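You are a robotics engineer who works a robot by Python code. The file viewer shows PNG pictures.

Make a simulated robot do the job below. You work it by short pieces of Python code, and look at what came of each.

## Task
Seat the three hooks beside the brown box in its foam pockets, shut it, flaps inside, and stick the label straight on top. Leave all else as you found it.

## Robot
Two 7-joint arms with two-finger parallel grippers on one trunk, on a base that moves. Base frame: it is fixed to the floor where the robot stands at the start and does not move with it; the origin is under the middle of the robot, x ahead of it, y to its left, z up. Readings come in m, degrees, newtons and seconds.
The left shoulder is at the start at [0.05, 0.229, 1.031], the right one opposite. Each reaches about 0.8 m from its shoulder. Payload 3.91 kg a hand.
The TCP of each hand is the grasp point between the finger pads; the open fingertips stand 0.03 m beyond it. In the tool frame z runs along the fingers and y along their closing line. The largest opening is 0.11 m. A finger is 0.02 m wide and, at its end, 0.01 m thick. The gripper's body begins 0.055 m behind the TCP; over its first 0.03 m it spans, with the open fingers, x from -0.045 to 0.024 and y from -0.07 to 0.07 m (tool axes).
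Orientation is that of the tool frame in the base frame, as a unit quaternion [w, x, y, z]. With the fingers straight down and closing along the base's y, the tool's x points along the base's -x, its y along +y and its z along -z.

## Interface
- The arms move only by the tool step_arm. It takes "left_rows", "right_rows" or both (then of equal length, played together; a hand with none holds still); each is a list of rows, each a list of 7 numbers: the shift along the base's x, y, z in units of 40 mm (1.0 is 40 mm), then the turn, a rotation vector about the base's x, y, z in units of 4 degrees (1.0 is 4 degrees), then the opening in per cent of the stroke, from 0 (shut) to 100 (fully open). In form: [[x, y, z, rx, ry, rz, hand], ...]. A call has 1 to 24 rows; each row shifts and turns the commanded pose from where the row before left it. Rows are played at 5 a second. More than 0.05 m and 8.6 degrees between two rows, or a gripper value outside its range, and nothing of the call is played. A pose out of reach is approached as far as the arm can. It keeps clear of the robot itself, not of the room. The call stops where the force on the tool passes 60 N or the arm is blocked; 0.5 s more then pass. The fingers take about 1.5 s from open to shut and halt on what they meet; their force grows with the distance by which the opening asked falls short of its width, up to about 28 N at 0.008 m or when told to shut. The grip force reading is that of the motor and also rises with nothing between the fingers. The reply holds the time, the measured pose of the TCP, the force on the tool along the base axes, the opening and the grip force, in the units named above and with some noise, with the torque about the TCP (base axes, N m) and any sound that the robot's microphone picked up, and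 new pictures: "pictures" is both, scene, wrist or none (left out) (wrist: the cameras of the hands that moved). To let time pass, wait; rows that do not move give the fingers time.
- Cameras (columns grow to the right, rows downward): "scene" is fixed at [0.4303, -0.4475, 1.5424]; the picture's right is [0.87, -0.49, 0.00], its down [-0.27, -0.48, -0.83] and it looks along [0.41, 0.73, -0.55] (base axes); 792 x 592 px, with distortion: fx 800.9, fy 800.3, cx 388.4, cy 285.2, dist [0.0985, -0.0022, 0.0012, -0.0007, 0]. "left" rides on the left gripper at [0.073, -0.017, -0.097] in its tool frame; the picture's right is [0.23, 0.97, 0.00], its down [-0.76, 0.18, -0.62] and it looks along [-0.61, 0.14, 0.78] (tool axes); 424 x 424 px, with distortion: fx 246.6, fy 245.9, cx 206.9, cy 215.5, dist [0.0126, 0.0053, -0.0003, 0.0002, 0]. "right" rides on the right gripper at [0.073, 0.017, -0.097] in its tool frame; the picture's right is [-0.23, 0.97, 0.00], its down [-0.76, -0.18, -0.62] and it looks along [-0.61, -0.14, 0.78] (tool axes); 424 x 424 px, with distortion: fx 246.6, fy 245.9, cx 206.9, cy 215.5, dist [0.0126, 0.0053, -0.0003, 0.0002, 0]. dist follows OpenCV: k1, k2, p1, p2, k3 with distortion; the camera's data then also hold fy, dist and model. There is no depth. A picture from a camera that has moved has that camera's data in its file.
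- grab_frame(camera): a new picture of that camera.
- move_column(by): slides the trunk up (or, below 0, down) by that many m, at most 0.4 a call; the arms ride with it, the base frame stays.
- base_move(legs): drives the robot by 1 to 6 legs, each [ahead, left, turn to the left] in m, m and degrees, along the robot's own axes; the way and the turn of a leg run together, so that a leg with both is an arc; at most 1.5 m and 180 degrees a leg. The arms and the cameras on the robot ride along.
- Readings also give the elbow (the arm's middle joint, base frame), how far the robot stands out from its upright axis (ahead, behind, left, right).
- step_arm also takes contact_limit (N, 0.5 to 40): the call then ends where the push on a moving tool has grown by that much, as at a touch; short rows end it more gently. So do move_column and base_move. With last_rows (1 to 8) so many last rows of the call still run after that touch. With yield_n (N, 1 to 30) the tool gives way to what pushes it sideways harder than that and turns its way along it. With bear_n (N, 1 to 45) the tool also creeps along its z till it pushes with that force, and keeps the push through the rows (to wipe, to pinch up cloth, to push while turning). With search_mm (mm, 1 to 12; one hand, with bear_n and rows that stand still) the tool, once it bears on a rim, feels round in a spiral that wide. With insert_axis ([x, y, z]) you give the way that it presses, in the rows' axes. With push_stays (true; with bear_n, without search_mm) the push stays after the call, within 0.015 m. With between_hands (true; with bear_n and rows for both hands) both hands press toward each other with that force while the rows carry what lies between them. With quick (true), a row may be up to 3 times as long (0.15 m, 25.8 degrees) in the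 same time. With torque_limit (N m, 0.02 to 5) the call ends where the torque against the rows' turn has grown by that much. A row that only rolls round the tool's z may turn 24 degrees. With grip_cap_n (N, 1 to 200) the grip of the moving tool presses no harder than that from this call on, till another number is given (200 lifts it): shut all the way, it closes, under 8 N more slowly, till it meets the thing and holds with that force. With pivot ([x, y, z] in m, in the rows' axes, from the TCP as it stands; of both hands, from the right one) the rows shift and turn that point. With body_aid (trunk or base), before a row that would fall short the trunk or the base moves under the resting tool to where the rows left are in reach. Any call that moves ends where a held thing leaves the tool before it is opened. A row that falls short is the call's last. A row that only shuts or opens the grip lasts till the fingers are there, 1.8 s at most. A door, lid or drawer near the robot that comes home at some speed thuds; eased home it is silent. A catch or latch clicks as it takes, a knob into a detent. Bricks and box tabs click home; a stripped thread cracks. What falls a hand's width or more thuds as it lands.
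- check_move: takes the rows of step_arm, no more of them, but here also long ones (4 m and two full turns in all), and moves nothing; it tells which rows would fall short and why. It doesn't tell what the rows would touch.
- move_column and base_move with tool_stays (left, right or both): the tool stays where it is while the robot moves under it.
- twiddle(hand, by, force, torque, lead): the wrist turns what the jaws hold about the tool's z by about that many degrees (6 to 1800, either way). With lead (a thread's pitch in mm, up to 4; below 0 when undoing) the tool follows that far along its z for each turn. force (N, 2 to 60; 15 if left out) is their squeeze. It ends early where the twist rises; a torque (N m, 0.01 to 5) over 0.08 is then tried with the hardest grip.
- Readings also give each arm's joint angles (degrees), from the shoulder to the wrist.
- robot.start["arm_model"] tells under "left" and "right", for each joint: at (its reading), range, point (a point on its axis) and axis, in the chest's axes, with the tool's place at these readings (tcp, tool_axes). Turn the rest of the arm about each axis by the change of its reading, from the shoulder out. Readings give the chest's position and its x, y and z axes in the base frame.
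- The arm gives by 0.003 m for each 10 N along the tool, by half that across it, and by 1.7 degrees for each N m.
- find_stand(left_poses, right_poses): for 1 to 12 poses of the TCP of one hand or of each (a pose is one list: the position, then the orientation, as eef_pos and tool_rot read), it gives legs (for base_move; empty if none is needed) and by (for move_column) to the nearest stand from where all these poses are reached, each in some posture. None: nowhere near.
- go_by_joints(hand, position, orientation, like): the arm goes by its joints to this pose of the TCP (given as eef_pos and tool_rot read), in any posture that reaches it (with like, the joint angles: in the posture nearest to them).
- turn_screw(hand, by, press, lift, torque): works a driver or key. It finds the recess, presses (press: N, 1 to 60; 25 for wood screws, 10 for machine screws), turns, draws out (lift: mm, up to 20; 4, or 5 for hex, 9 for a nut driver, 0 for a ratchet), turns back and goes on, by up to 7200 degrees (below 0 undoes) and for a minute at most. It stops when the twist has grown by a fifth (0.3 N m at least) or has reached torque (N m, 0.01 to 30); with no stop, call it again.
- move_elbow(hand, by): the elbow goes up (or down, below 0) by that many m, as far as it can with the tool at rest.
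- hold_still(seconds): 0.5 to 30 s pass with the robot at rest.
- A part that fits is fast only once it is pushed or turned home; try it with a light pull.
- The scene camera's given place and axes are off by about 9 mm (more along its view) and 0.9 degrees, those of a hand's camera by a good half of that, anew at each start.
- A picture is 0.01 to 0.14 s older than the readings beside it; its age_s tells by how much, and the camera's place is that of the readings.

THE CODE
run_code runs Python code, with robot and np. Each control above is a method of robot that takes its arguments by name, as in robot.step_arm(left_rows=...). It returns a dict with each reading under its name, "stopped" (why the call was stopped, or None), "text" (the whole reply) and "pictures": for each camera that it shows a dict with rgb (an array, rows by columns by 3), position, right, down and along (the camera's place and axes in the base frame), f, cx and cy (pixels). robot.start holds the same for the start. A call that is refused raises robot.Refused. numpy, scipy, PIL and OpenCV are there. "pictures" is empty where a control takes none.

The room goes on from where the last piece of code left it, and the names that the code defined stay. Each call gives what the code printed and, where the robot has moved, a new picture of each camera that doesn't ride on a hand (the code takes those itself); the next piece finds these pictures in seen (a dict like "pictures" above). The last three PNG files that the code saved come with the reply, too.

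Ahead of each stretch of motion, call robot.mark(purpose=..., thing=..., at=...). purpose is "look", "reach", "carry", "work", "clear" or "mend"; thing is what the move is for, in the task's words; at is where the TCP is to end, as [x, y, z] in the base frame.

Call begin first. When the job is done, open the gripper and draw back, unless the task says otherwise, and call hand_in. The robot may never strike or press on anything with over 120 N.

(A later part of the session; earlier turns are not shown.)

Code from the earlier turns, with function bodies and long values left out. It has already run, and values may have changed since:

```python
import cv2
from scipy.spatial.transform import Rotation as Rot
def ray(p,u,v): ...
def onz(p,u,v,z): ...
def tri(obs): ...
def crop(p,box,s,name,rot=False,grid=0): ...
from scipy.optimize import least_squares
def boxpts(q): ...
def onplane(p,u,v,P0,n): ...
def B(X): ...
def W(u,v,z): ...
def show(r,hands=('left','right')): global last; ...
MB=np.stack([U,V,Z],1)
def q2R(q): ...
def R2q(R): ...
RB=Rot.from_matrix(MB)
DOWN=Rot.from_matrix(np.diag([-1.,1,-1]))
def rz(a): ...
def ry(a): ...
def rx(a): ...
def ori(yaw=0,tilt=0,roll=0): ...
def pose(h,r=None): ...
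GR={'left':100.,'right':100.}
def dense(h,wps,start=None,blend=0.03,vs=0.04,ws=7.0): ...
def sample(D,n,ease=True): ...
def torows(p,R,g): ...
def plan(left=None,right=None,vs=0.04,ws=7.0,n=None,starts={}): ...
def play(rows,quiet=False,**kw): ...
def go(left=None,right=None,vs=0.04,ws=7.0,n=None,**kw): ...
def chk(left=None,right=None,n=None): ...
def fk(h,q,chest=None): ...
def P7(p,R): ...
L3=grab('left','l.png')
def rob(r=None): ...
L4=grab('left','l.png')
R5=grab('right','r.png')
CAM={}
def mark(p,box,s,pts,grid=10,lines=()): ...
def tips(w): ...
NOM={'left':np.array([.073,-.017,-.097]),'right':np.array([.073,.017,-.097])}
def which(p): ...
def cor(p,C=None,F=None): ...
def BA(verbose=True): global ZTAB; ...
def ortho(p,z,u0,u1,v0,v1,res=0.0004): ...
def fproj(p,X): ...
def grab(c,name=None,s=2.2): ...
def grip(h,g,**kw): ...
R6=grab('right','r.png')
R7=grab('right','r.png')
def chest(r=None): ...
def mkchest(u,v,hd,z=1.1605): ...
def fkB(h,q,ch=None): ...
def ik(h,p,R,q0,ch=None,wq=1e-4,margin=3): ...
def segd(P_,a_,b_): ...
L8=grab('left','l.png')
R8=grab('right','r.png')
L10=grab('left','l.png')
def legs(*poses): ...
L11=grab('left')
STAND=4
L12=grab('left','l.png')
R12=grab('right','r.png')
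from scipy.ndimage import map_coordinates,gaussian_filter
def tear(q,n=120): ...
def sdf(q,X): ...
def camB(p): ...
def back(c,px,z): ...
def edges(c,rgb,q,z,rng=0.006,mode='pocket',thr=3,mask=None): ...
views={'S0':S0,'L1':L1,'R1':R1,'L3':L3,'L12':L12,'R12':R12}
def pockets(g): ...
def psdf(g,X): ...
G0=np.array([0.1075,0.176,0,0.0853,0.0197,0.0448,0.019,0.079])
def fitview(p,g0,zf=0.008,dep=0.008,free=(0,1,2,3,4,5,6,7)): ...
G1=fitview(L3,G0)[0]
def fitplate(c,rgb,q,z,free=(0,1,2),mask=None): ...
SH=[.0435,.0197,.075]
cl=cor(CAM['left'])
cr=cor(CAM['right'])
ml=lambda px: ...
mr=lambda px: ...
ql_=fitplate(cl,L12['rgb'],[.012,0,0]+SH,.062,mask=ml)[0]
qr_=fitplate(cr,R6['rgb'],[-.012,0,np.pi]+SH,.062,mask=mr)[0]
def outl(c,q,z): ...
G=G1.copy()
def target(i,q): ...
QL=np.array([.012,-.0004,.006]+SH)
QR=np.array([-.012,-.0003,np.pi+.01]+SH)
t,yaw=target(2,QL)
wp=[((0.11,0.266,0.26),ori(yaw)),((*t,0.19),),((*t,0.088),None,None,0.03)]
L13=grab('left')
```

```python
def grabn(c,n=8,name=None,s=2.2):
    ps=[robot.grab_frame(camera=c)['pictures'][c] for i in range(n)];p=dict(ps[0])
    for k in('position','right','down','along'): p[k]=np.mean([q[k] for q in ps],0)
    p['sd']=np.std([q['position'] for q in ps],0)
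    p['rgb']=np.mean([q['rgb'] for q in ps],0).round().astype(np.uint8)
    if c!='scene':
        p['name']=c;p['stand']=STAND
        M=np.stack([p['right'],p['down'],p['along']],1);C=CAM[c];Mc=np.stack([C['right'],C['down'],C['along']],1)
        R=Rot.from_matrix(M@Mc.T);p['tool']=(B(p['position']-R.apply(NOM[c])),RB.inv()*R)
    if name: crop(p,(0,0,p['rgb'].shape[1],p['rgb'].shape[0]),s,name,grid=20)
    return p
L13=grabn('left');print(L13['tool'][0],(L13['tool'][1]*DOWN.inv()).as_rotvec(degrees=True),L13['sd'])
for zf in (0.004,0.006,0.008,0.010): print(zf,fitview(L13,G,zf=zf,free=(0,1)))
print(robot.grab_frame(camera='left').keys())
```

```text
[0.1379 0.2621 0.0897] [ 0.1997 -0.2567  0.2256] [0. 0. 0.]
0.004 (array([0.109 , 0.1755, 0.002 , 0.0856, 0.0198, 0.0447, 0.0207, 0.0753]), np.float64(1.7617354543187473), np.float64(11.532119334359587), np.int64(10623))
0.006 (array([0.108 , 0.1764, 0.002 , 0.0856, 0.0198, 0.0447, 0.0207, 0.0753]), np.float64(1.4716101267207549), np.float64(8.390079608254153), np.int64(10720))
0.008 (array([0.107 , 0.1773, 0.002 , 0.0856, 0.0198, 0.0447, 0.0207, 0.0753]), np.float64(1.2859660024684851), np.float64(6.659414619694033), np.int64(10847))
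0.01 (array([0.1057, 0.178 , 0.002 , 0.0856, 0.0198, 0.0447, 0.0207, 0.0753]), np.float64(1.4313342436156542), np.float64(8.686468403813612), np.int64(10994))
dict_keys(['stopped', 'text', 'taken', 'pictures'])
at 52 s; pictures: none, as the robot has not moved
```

```python
def rel(h,steps,**kw):
    rows=[]
    for s_ in steps:
        d=np.array(s_[0],float);n=s_[1];w=np.array(s_[2],float) if len(s_)>2 and s_[2] is not None else np.zeros(3);g=s_[3] if len(s_)>3 else GR[h]
        rows+=[[float(x) for x in [*(MB@d/n/.04),*(MB@w/n/4),g]]]*n
    return play({h+'_rows':rows},**kw)
r=rel('left',[((0.0005,0.0011,-0.010),2,(0,0,0.15)),((0,0,-0.021),10)],contact_limit=4)
L14=grab('left','l.png');print(L14['tool'][0],r['left_wrist_torque'])
```

```text
t 54.3 stopped stopped in row 8 (left hand): the force on the tool changed by as much as was asked; the commanded pose now lies on the row's line, as far along as the tool got
left B [0.1387 0.2623 0.0711] F(uvz) [-0.6 -0.  -2.2] w 0.0096 g 28.0 elbowB [-0.076  0.424  0.396] j [97.7, 34.9, -122.7, 86.2, 98.9, -62.5, 42.8]
left joints allow a turn about the tool's z of [210.0, -130.0]
stopped in row 8 (left hand) the force on the tool changed by as much as was asked; the commanded pose now lies on the row's line, as far along as the tool got
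[0.1385 0.2627 0.0725] [-0.03, -0.02, -0.03]
at 54 s; pictures: scene, l.png
```

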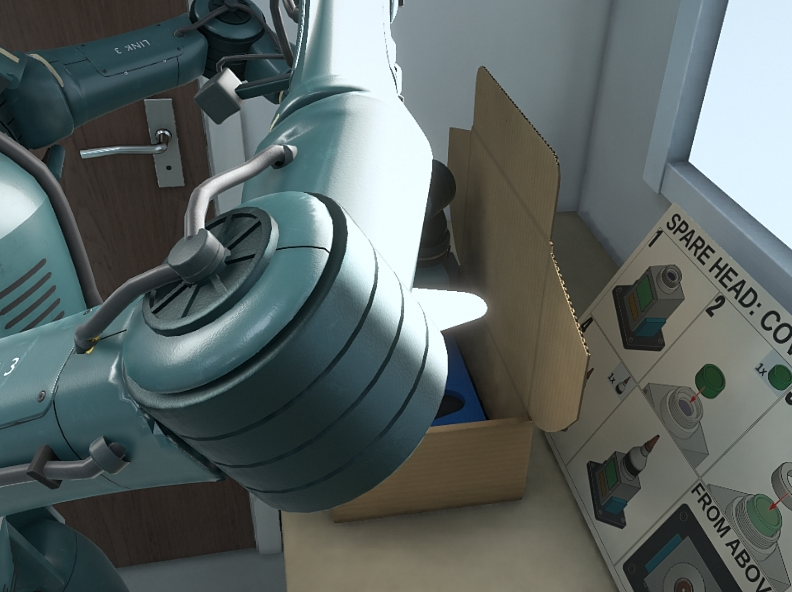

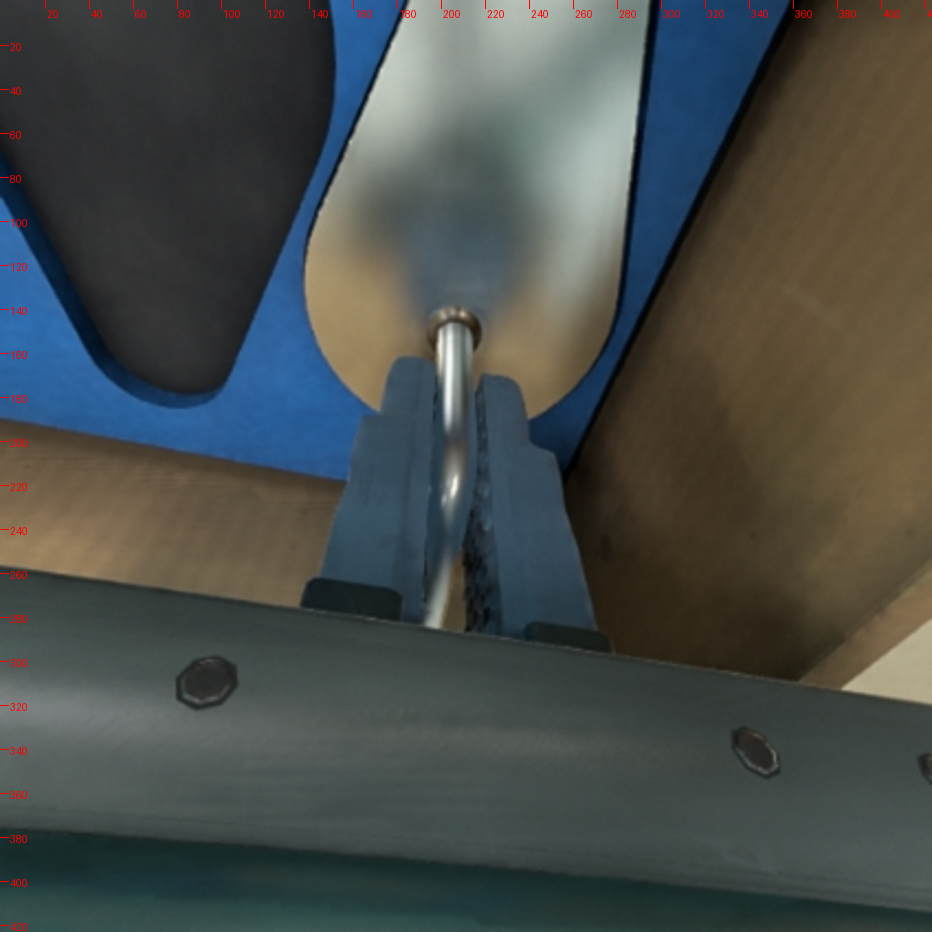

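```python
for zf in (0.006,0.007,0.008,0.009): print(zf,fitview(L14,G,zf=zf,free=(0,1,2)))
g=fitview(L14,G,zf=.008,free=(0,1,2))[0];print(pockets(g)[2])
print(fitplate(camB(L14),L14['rgb'],[.1265,.2625,np.pi]+SH,L14['tool'][0][2]-.0625,mask=ml))
crop(L14,(120,0,320,210),6,'a.png',grid=10)
```

```text
0.006 (array([ 0.1084,  0.1772, -0.0125,  0.0856,  0.0198,  0.0447,  0.0207,  0.0753]), np.float64(1.686018615480084), np.float64(9.955757424968255), np.int64(12960))
0.007 (array([ 0.1076,  0.1775, -0.0078,  0.0856,  0.0198,  0.0447,  0.0207,  0.0753]), np.float64(1.708891626286448), np.float64(9.38999390202859), np.int64(13175))
0.008 (array([ 0.1071,  0.1778, -0.0024,  0.0856,  0.0198,  0.0447,  0.0207,  0.0753]), np.float64(1.5261024794428535), np.float64(8.961755706749212), np.int64(13380))
0.009 (array([0.1067, 0.178 , 0.0016, 0.0856, 0.0198, 0.0447, 0.0207, 0.0753]), np.float64(1.424407478724948), np.float64(9.092862115666566), np.int64(13609))
[0.1271 0.2633 3.1392 0.0447 0.0207 0.0753]
(array([0.1268, 0.2625, 3.15  , 0.0435, 0.0197, 0.075 ]), np.float64(8.982081644643564e-05), 70)
at 54 s; pictures: a.png
```

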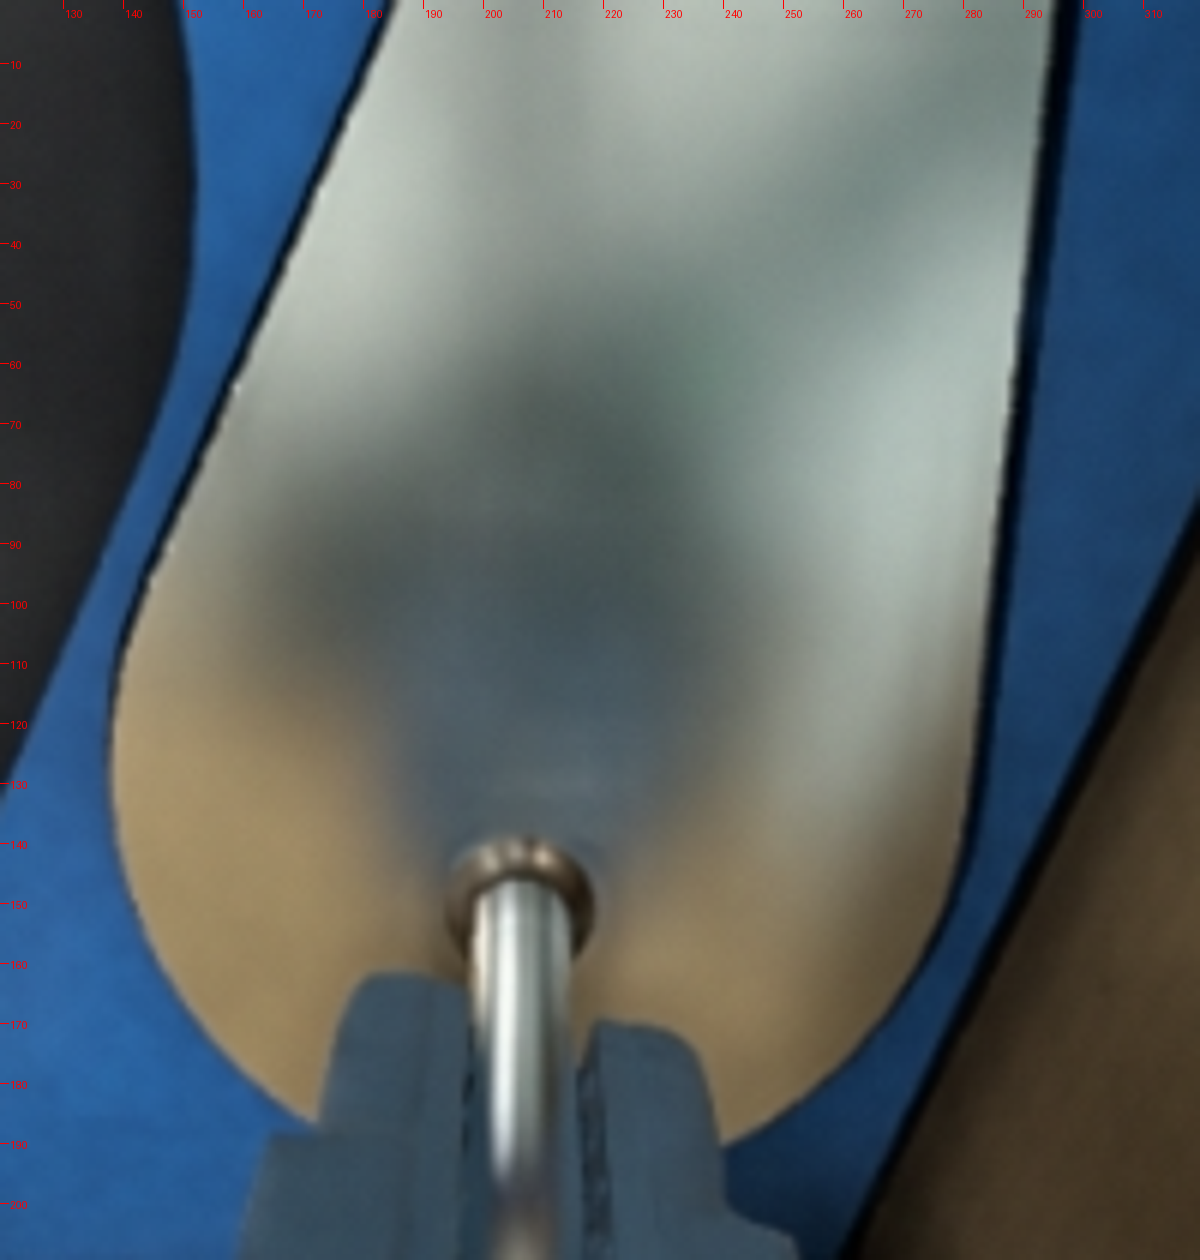

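```python
r=rel('left',[((-0.0007,0.0008,0),1,(0,0,-0.3)),((0,0,-0.012),6)],contact_limit=8)
L14=grab('left');print(L14['tool'][0],r['left_wrist_torque'])
crop(L14,(100,0,340,230),4,'a.png',grid=10)
```

```text
t 55.9 stopped None
left B [0.1373 0.2633 0.0621] F(uvz) [-0.6 -0.1  2. ] w 0.0096 g 27.8 elbowB [-0.076  0.426  0.393] j [96.5, 34.9, -122.7, 85.7, 98.2, -61.6, 42.0]
left joints allow a turn about the tool's z of [210.0, -130.0]
[0.1369 0.2645 0.0635] [-0.02, 0.08, 0.01]
at 56 s; pictures: scene, a.png
```

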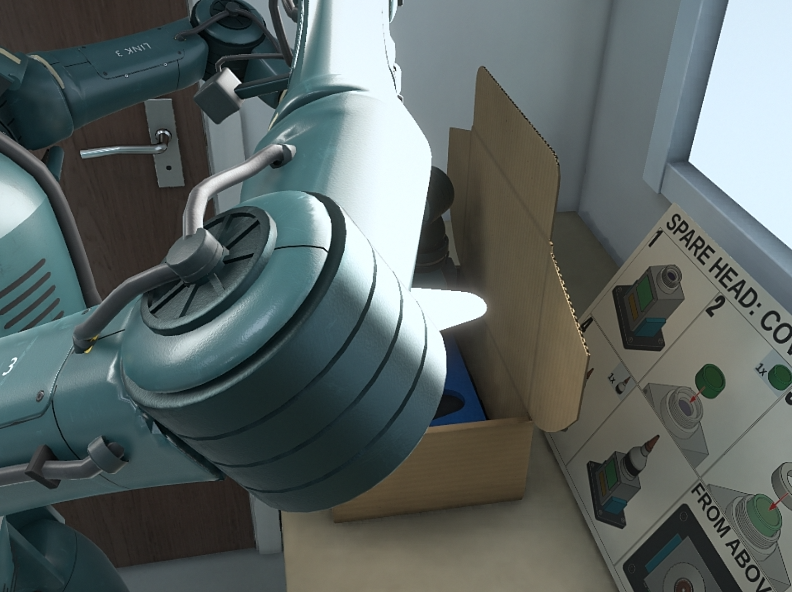

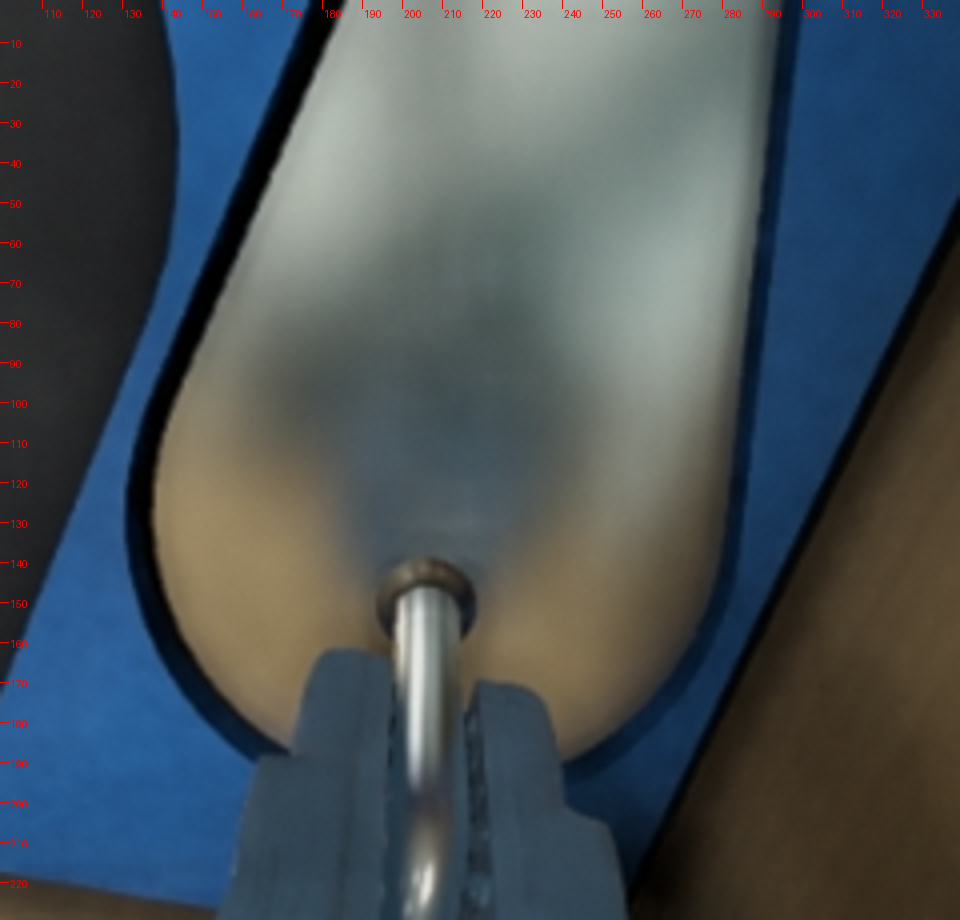

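```python
robot.mark(purpose='clear',thing='hook',at=W(0.06,0.37,0.28).tolist())
r=grip('left',26)
r=go(left=[((0.137,0.265,0.15),None,None,0.035),((0.115,0.30,0.22),),((0.06,0.37,0.28),ori(-20))])
L15=grab('left','l.png')
G[:3]=[0.1064,0.1765,0.002]
t,yaw=target(1,QR);print(t,yaw)
wp=[((0.06,0.12,0.27),ori(yaw)),((*t,0.19),),((*t,0.085),None,None,0.03)]
chk(right=wp+[((*t,0.06),)])
```

```text
t 57.3 stopped None
left B [0.1374 0.2631 0.0624] F(uvz) [-0.6  1.1  0. ] w 0.0286 g 0.1 elbowB [-0.075  0.426  0.391] j [96.5, 35.0, -122.6, 85.8, 98.1, -61.7, 42.2]
left joints allow a turn about the tool's z of [210.0, -130.0]
t 59.5 stopped None
left B [0.0592 0.3701 0.2758] F(uvz) [-0.6  0.6 -0.6] w 0.0286 g 0.0 elbowB [-0.205  0.513  0.454] j [123.4, 61.3, -115.6, 102.0, 106.3, -91.2, 11.7]
left joints allow a turn about the tool's z of [180.0, -160.0]
[0.0746 0.1766] 0.687549354156971
every row is in reach
at 60 s; pictures: scene, l.png
```

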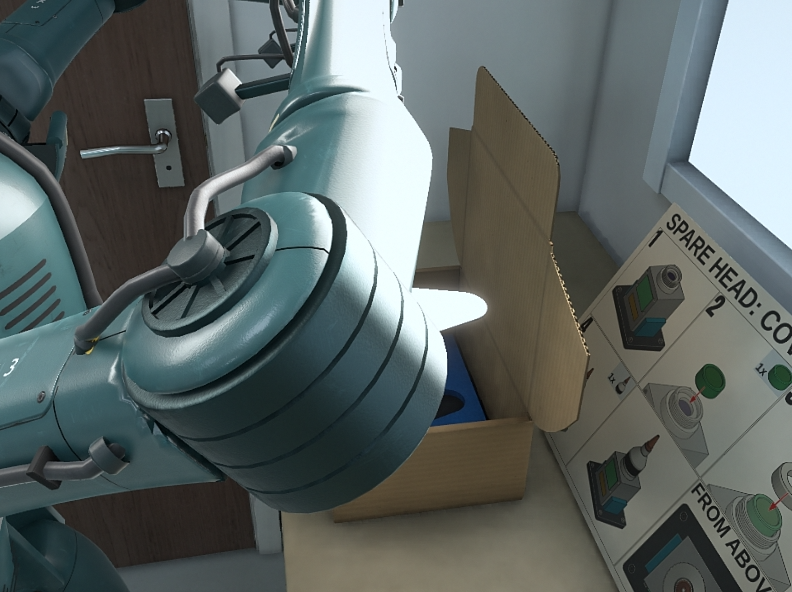

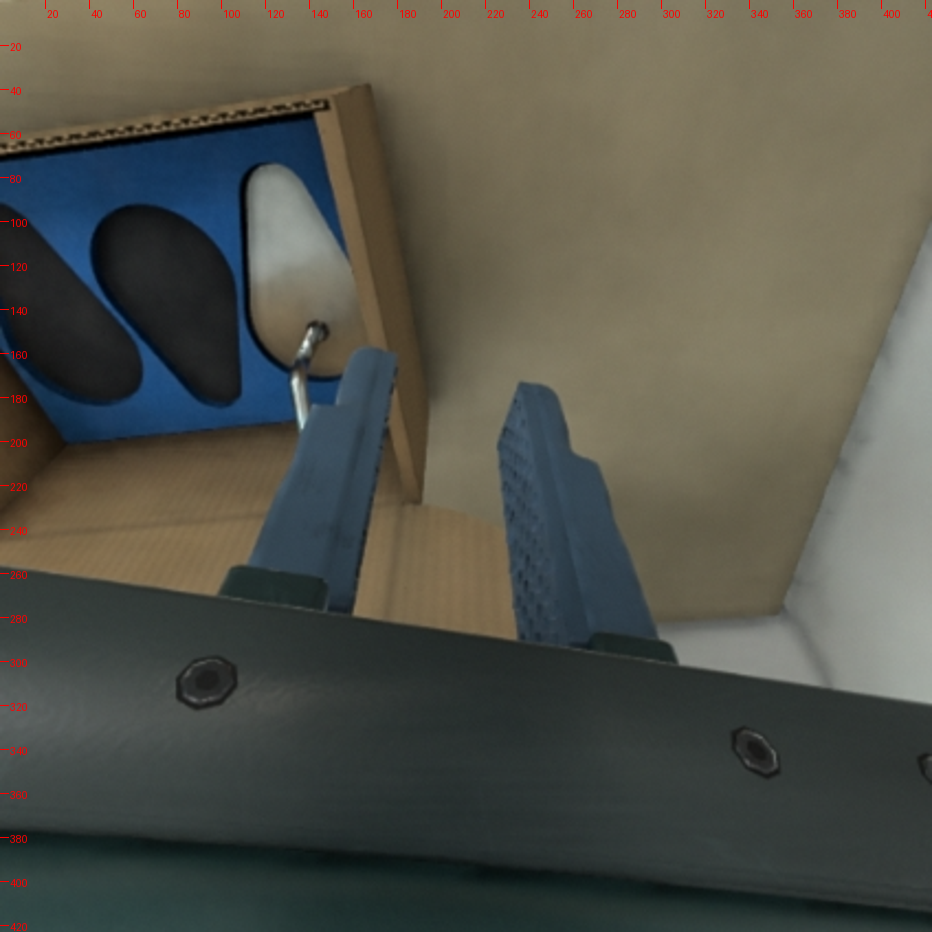

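```python
print(fitview(L15,G,free=(0,1,2)))
robot.mark(purpose='carry',thing='hook',at=W(*t,0.063).tolist())
r=go(right=wp)
R16=grab('right');print(R16['tool'][0],(R16['tool'][1]*DOWN.inv()).as_rotvec(degrees=True))
mark(R16,(0,0,424,300),3,[],grid=20,lines=[outl(camB(R16),q,.008) for q in pockets(G)]).save('a.png')
def delta(p,i,mask):
    best=min(((fitview(p,G,zf=zf,free=(0,1,2)),zf) for zf in (0.005,0.0065,0.008,0.0095)),key=lambda x:x[0][2]);print(best)
    pk=pockets(best[0][0])[i];pl=fitplate(camB(p),p['rgb'],list(pk[:3])+SH,p['tool'][0][2]-.0625,mask=mask);print(pk,pl)
    d=pk[:3]-pl[0][:3];print('delta',d[:2],np.degrees(d[2]));return d
d=delta(R16,1,mr)
```

```text
(array([0.1045, 0.176 , 0.0075, 0.0856, 0.0198, 0.0447, 0.0207, 0.0753]), np.float64(1.282787992837027), np.float64(4.486063132315441), np.int64(5051))
t 62.5 stopped None
right B [0.0735 0.1762 0.0848] F(uvz) [-0.6 -0.7 -1. ] w 0.0095 g 27.3 elbowB [ 0.012 -0.106  0.364] j [89.4, -12.6, -109.6, 64.4, -81.9, 72.0, -99.6]
right joints allow a turn about the tool's z of [280.0, -70.0]
[0.0751 0.178  0.0842] [0.221  0.0524 0.8605]
((array([0.1065, 0.1775, 0.0117, 0.0856, 0.0198, 0.0447, 0.0207, 0.0753]), np.float64(2.078909658343108), np.float64(12.294633258772754), np.int64(16141)), 0.005)
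[0.0868 0.1772 0.0117 0.0447 0.0207 0.0753] (array([0.0876, 0.1781, 0.0075, 0.0435, 0.0197, 0.075 ]), np.float64(9.680436615966403e-05), 65)
delta [-0.0009 -0.0009] 0.24457988341993417
at 63 s; pictures: scene, a.png
```

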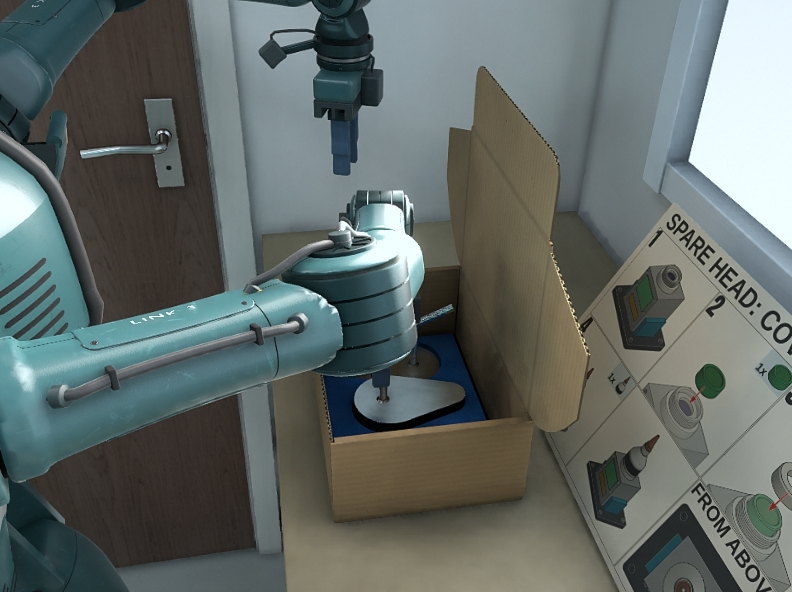

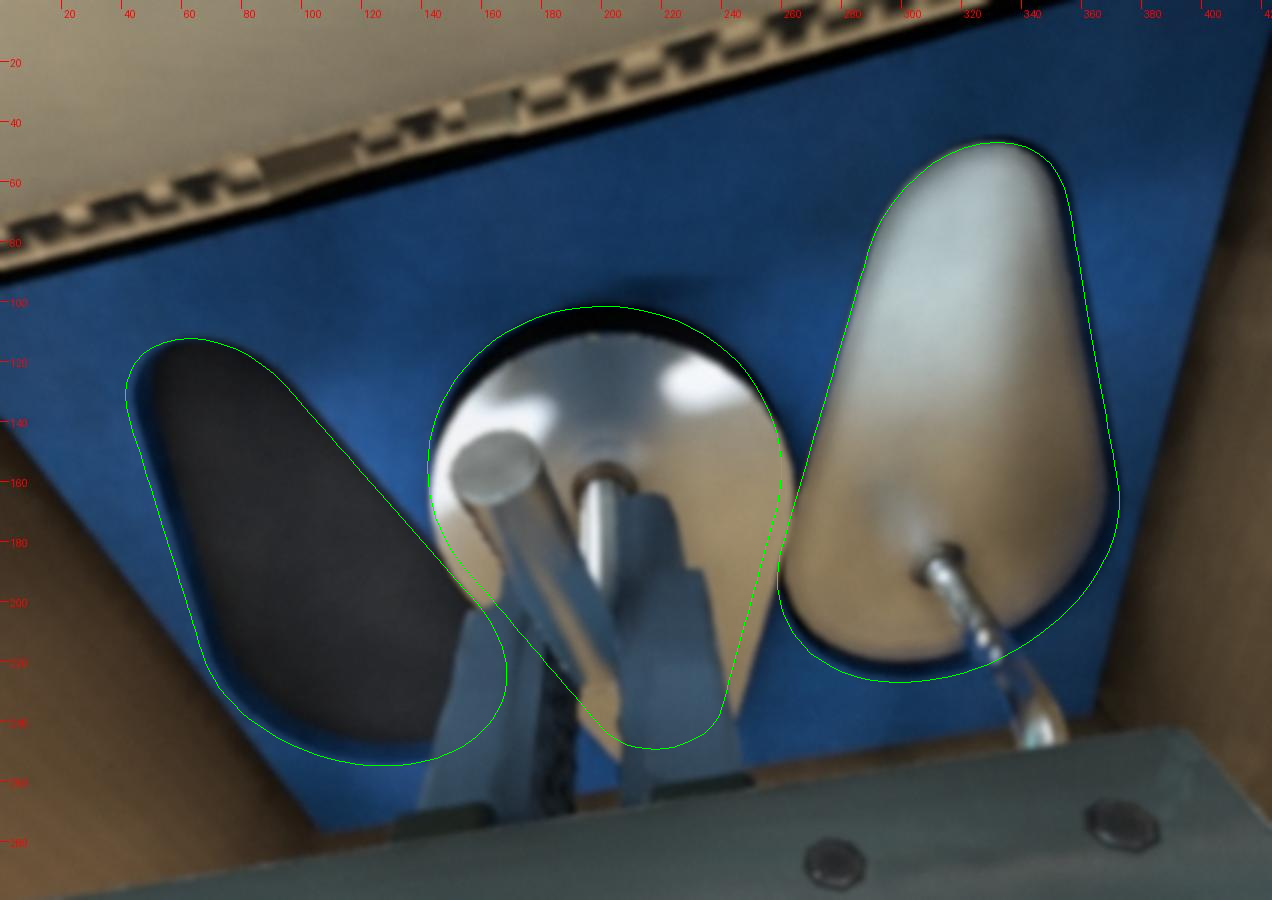

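```python
r=rel('right',[((-0.0013,-0.0007,-0.008),2,(0,0,0.25)),((0,0,-0.018),7)],contact_limit=6)
R17=grab('right','r.png',2.6);print(R17['tool'][0],r['right_wrist_torque'])
```

```text
t 65.0 stopped stopped in row 9 (right hand): the force on the tool changed by as much as was asked; the commanded pose now lies on the row's line, as far along as the tool got
right B [0.0741 0.176  0.0621] F(uvz) [-0.4  0.4  1. ] w 0.0095 g 27.8 elbowB [ 0.008 -0.1    0.351] j [87.1, -13.5, -111.2, 62.8, -83.4, 70.4, -99.6]
right joints allow a turn about the tool's z of [280.0, -70.0]
stopped in row 9 (right hand) the force on the tool changed by as much as was asked; the commanded pose now lies on the row's line, as far along as the tool got
[0.0741 0.177  0.0621] [0.03, 0.0, 0.02]
at 65 s; pictures: scene, r.png
```

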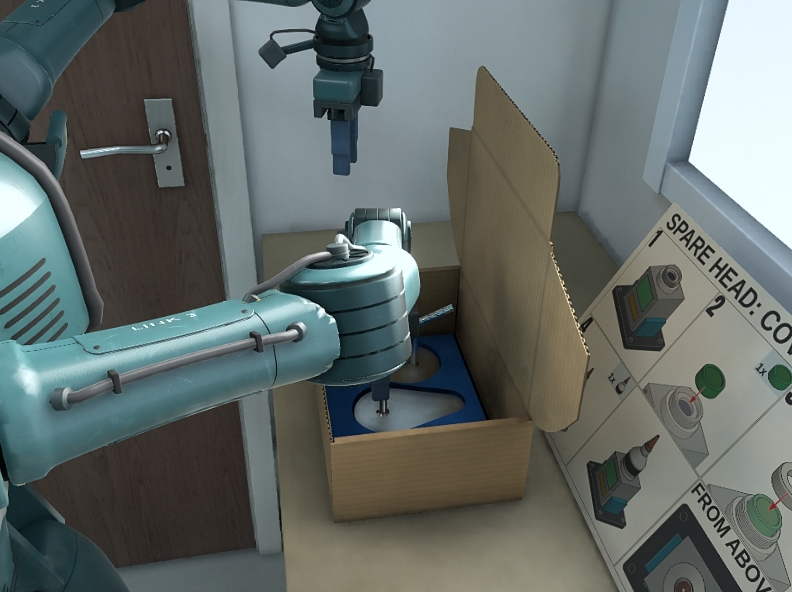

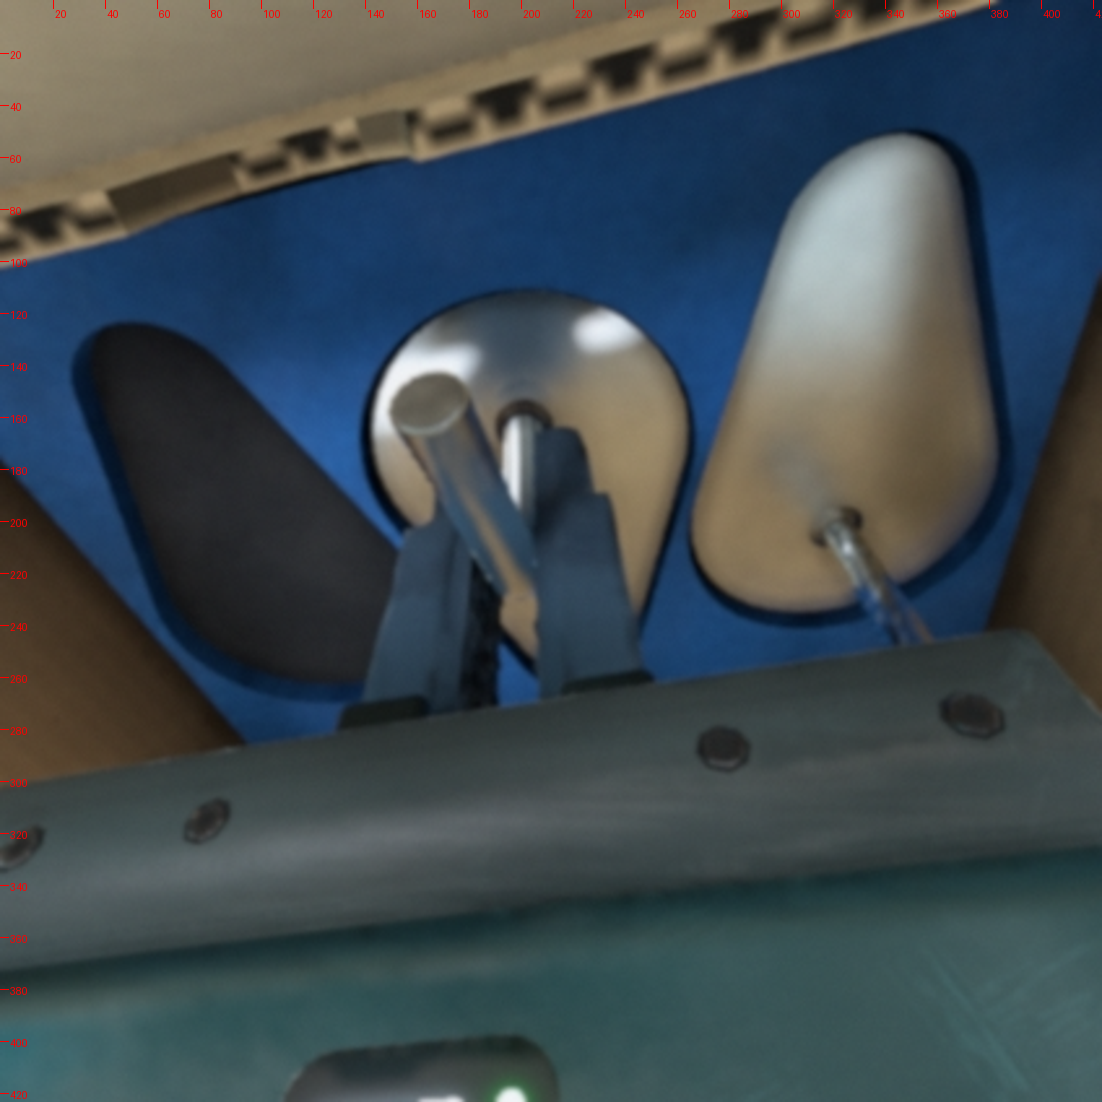

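```python
robot.mark(purpose='clear',thing='hook',at=W(0.074,0.176,0.16).tolist())
r=grip('right',26)
wp=[((0.074,0.175,0.15),None,None,0.035),((0.08,0.10,0.21),ori(-5)),((0.12,-0.15,0.24),ori(-45),None,0.045),((0.235,-0.40,0.21),ori(-90),32,0.045),((0.254,-0.431,0.135),ori(-95.7),32)]
chk(right=wp+[((0.254,-0.431,0.055),)])
robot.mark(purpose='reach',thing='hook',at=W(0.254,-0.431,0.055).tolist())
r=go(right=wp)
R18=grab('right','r.png');L18=grab('left','l.png')
q1=fitplate(camB(R18),R18['rgb'],[.255,-.419,1.47]+SH,-.007);print(q1)
```

```text
t 65.6 stopped None
right B [0.0743 0.176  0.0621] F(uvz) [ 0.3 -0.5 -0.6] w 0.0285 g 0.0 elbowB [ 0.008 -0.1    0.351] j [86.9, -13.5, -111.0, 62.4, -83.0, 70.6, -100.2]
right joints allow a turn about the tool's z of [280.0, -70.0]
every row is in reach
t 70.4 stopped None
right B [ 0.2543 -0.4287  0.1356] F(uvz) [-0.5 -0.4 -0.2] w 0.0348 g 0.1 elbowB [-0.038 -0.419  0.383] j [94.5, 48.5, -113.3, 46.4, -73.5, 78.2, -83.7]
right joints allow a turn about the tool's z of [260.0, -90.0]
(array([ 0.2544, -0.4228,  1.4718,  0.0435,  0.0197,  0.075 ]), np.float64(0.00024883548830548566), 94)
at 70 s; pictures: scene, r.png, l.png
```

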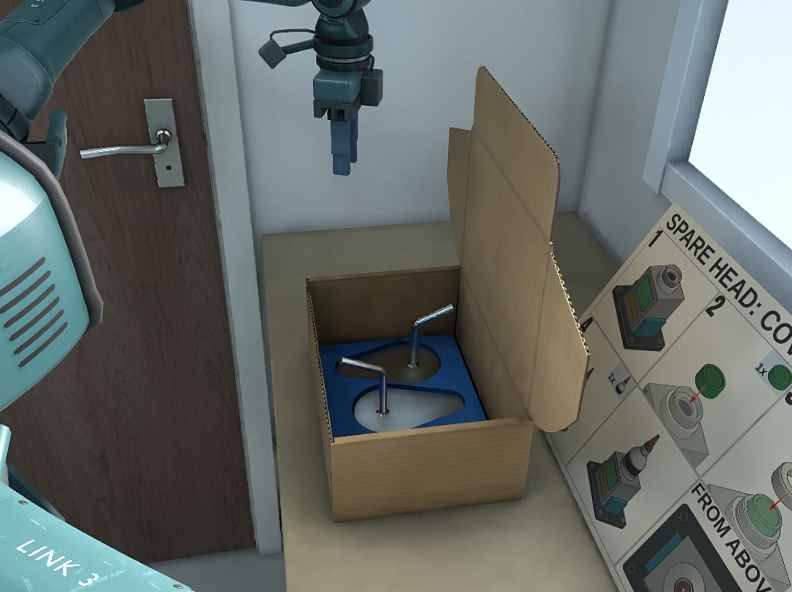

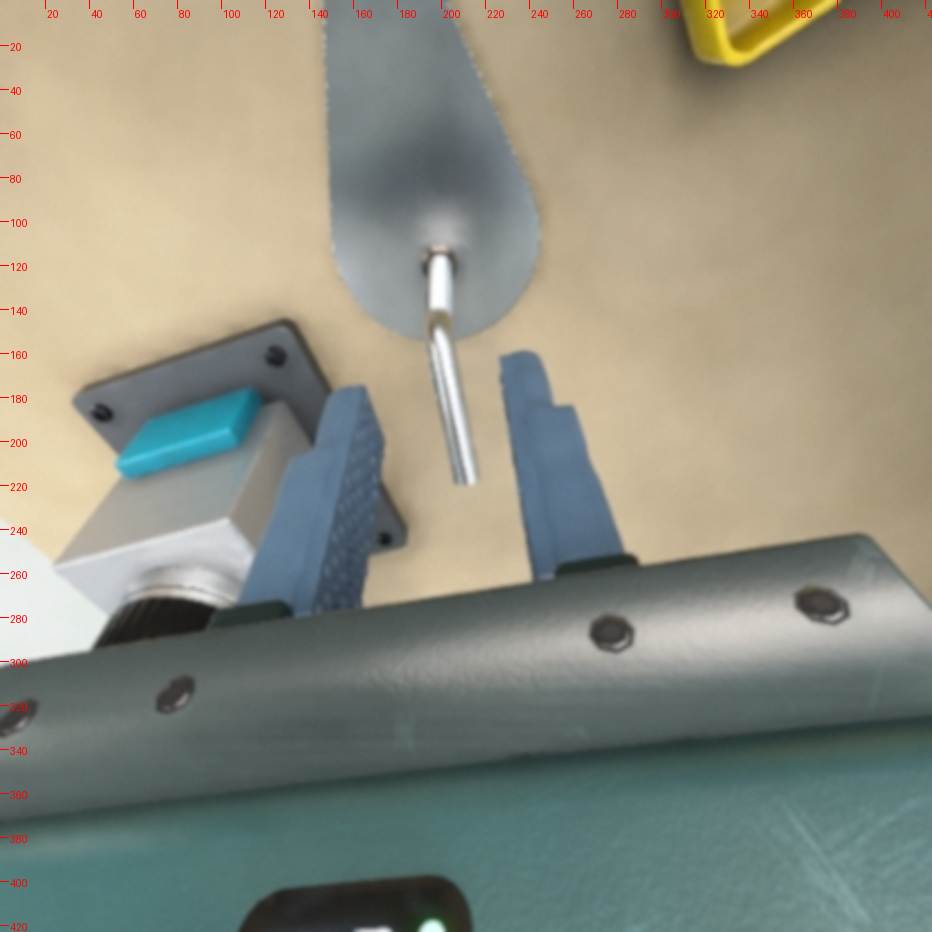

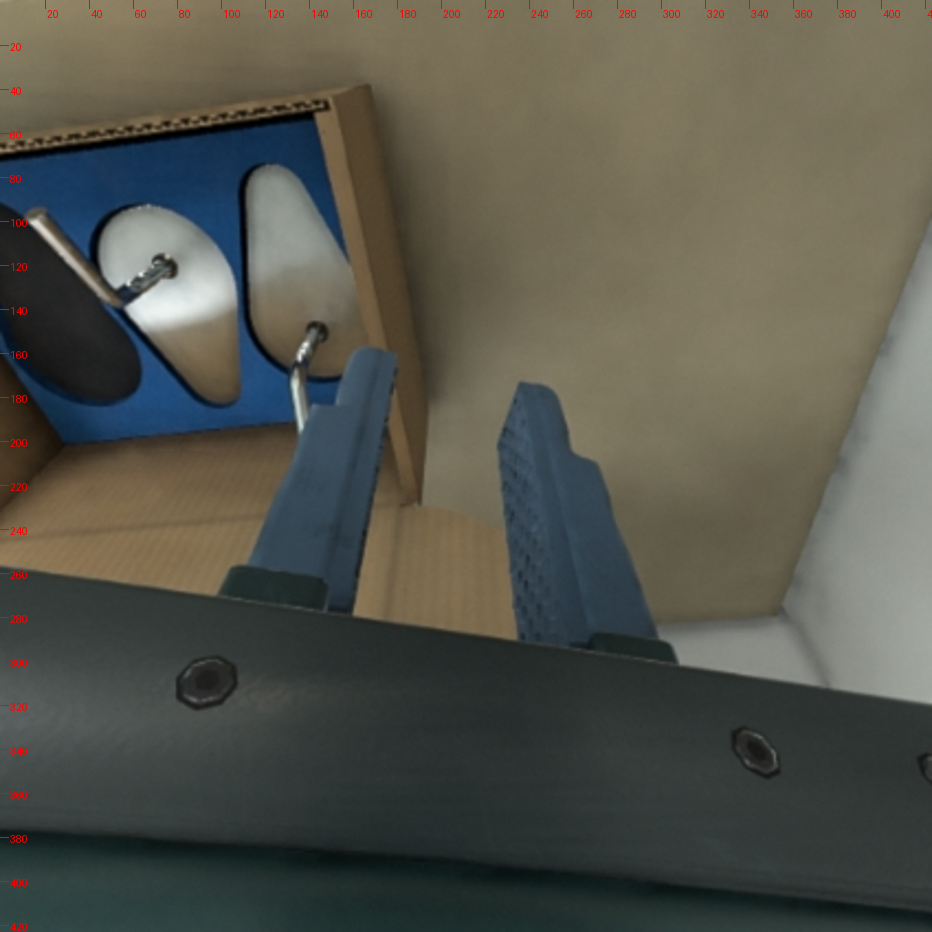

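```python
pl=q1[0];tt=np.r_[pl[:2]-0.012*np.array([np.cos(pl[2]),np.sin(pl[2])]),0.055];print(tt,R18['tool'][0])
st=((R18['tool'][0]+pose('right')[0])/2,pose('right')[1])
r=play(plan(right=[(tt,ori(-95.7),24)],vs=0.025,starts={'right':st}))
r=grip('right',0)
R19=grab('right')
mr2=lambda px: not(155<px[0]<240 and px[1]>155)
QR1=fitplate(cr,R19['rgb'],[.012,0,0]+SH,.0625,mask=mr2);print(QR1)
if 0.008<r['right_gripper_width']<0.011:
    G[:3]=[0.1055,0.1765,0.005]
    t,yaw=target(0,QR1[0]);print(t,yaw)
    wp=[((0.252,-0.433,0.12),None,None,0.03),((0.22,-0.38,0.20),ori(-85)),((0.115,-0.12,0.235),ori(-25)),((t[0]-.004,t[1]-.02,0.205),ori(yaw)),((*t,0.175),),((*t,0.085),None,None,0.03)]
    chk(right=wp)
    robot.mark(purpose='carry',thing='hook',at=W(*t,0.062).tolist())
    r=go(right=wp)
    R20=grab('right');print(R20['tool'][0],(R20['tool'][1]*DOWN.inv()).as_rotvec(degrees=True))
    mark(R20,(0,0,424,300),3,[],grid=20,lines=[outl(camB(R20),q,.007) for q in pockets(G)]).save('a.png')
    L20=grab('left','l.png')
```

```text
[ 0.2532 -0.4347  0.055 ] [ 0.2552 -0.4315  0.1367]
t 71.7 stopped None
right B [ 0.2535 -0.4349  0.0542] F(uvz) [ 0.3 -0.2  0.5] w 0.028 g 0.0 elbowB [-0.033 -0.4    0.342] j [83.5, 44.9, -111.7, 39.1, -72.0, 70.1, -87.1]
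right joints allow a turn about the tool's z of [260.0, -80.0]
t 72.5 stopped None
right B [ 0.2531 -0.4343  0.0543] F(uvz) [ 0.4 -0.5  0.6] w 0.0095 g 28.0 elbowB [-0.033 -0.4    0.342] j [83.6, 44.9, -111.7, 39.1, -72.1, 70.2, -87.0]
right joints allow a turn about the tool's z of [260.0, -80.0]
(array([ 0.0146, -0.0006,  0.0009,  0.0435,  0.0197,  0.075 ]), np.float64(0.00014214003467445321), 68)
[0.1403 0.0917] 0.33819683400784584
every row is in reach
t 77.7 stopped None
right B [0.1387 0.0925 0.0825] F(uvz) [ 0.3 -0.1 -2. ] w 0.0095 g 28.0 elbowB [ 0.029 -0.173  0.361] j [89.2, 0.6, -108.8, 67.8, -83.6, 72.2, -108.4]
right joints allow a turn about the tool's z of [290.0, -60.0]
[0.1392 0.0915 0.083 ] [ 0.051  -0.1523  0.1521]
at 78 s; pictures: scene, a.png, l.png
```

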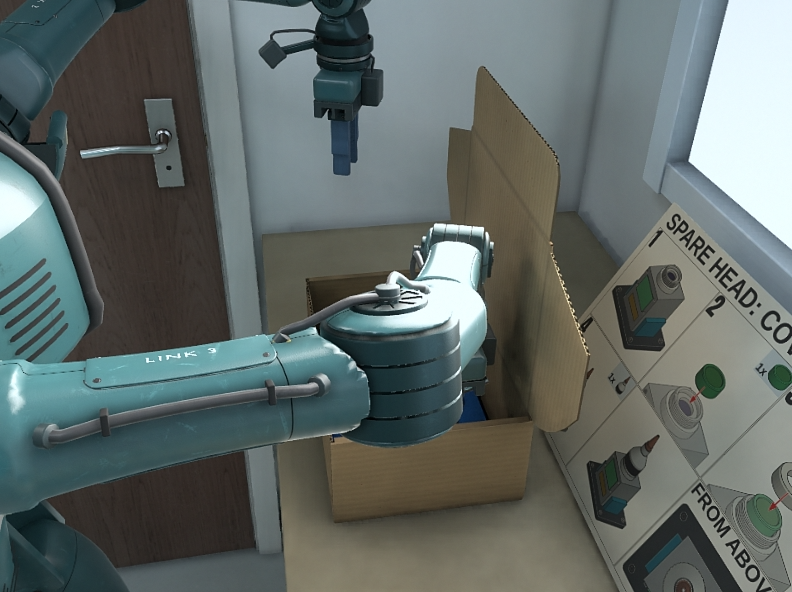

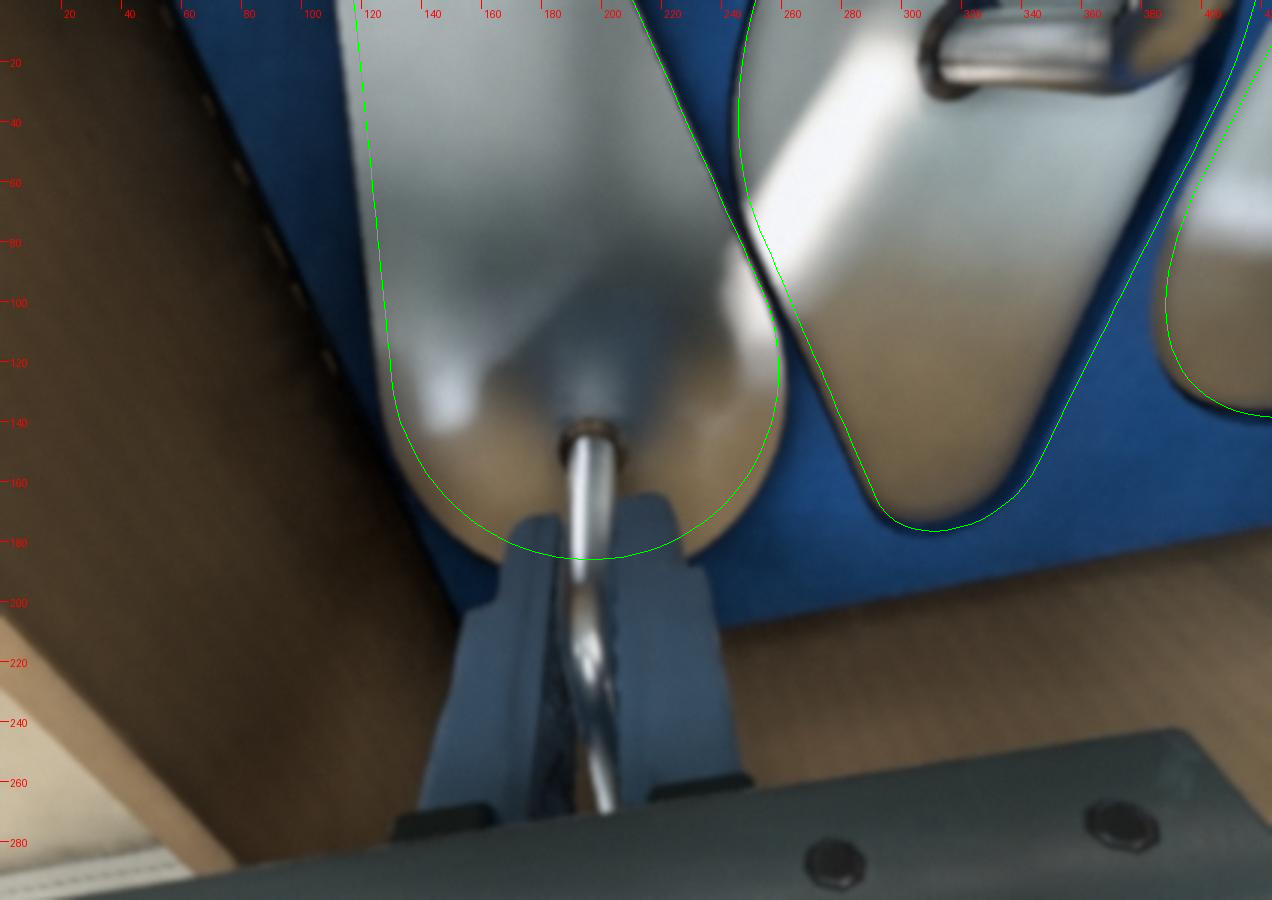

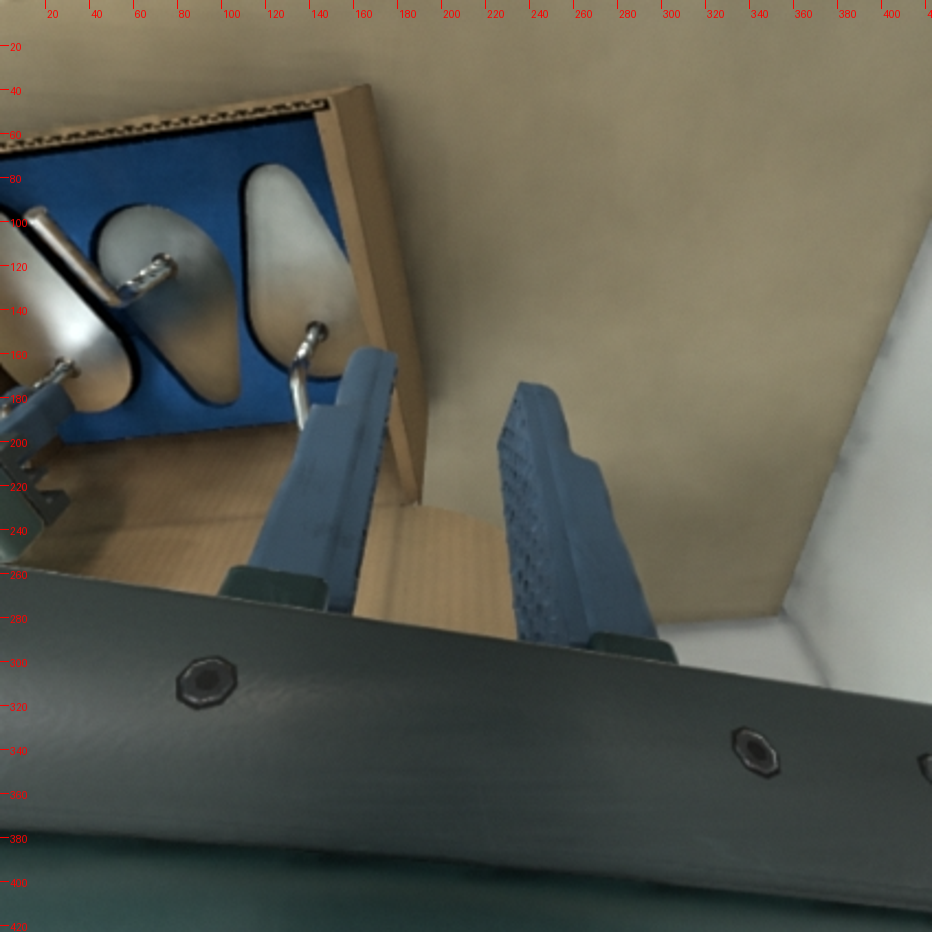

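```python
c=camB(R20);rgb=R20['rgb']
# rim = the outermost strong step toward bright blue
def rim(c,rgb,q,z,mask):
    Pp,N=tear(q);ts=np.linspace(-.005,.006,89);im=gaussian_filter(rgb.astype(float),(.6,.6,0));out=[]
    for p_,n_ in zip(Pp,N):
        px=fproj(c,np.c_[p_+ts[:,None]*n_,np.full(len(ts),z)])
        if px.min()<1 or px.max()>422 or not mask(px[40]): continue
        col=np.stack([map_coordinates(im[...,k],[px[:,1],px[:,0]],order=1) for k in range(3)],1);b=col[:,2]
        if col[-1,2]<2*col[-1,0]: continue
        j=b.argmin();lv=(b[j]+b[-8:].mean())/2;k=np.where(b<lv)[0]
        if len(k) and b[-8:].mean()-b[j]>15: out.append(px[k[-1]])
    return np.array(out)
e2=rim(c,rgb,pockets(G)[1],.006,lambda p:p[1]>125 or p[1]<45 and p[0]<300 or p[0]>340 and p[1]>85);e3=rim(c,rgb,pockets(G)[2],.006,lambda p:p[1]>95)
e=np.r_[e2,e3];print(len(e2),len(e3))
for zf in (.004,.005,.006,.007):
    s=least_squares(lambda x:psdf(np.r_[x,G[2:]],back(c,e,zf)),G[:2],loss='soft_l1',f_scale=.0004);print(zf,s.x,np.sqrt(np.mean(s.fun**2)),s.fun.mean(),pockets(np.r_[s.x,G[2:]])[0][:3])
print(fitplate(c,rgb,list(pockets(G)[0][:3])+SH,R20['tool'][0][2]-.0622,mask=lambda p:mr2(p) and not(p[0]>235 and 50<p[1]<120)))
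```

```text
48 14
0.004 [0.1088 0.1755] 0.0006133941874381649 0.00023871052435741843 [0.129  0.09   3.1466]
0.005 [0.1081 0.175 ] 0.000444798183284276 0.000192115060522798 [0.1283 0.0895 3.1466]
0.006 [0.1075 0.1745] 0.0003095625226935893 0.0001388931818009143 [0.1277 0.0891 3.1466]
0.007 [0.1069 0.1741] 0.00025212122136423663 8.492825642234932e-05 [0.1271 0.0886 3.1466]
(array([0.1253, 0.0909, 3.1492, 0.0435, 0.0197, 0.075 ]), np.float64(0.00020096094662430675), 55)
at 78 s; pictures: none, as the robot has not moved
```

```python
r=rel('right',[((0.0017,-0.0016,-0.007),2),((0,0,-0.018),7)],contact_limit=6)
R21=grab('right','r.png',2.6);print(R21['tool'][0],r['right_wrist_torque'])
```

```text
t 79.8 stopped None
right B [0.1417 0.0907 0.0611] F(uvz) [-0.9  0.   3.8] w 0.0095 g 27.8 elbowB [ 0.025 -0.171  0.354] j [87.1, -0.4, -110.9, 65.3, -83.8, 69.8, -109.6]
right joints allow a turn about the tool's z of [290.0, -60.0]
[0.141  0.0916 0.0607] [-0.04, 0.06, 0.05]
at 80 s; pictures: scene, r.png
```

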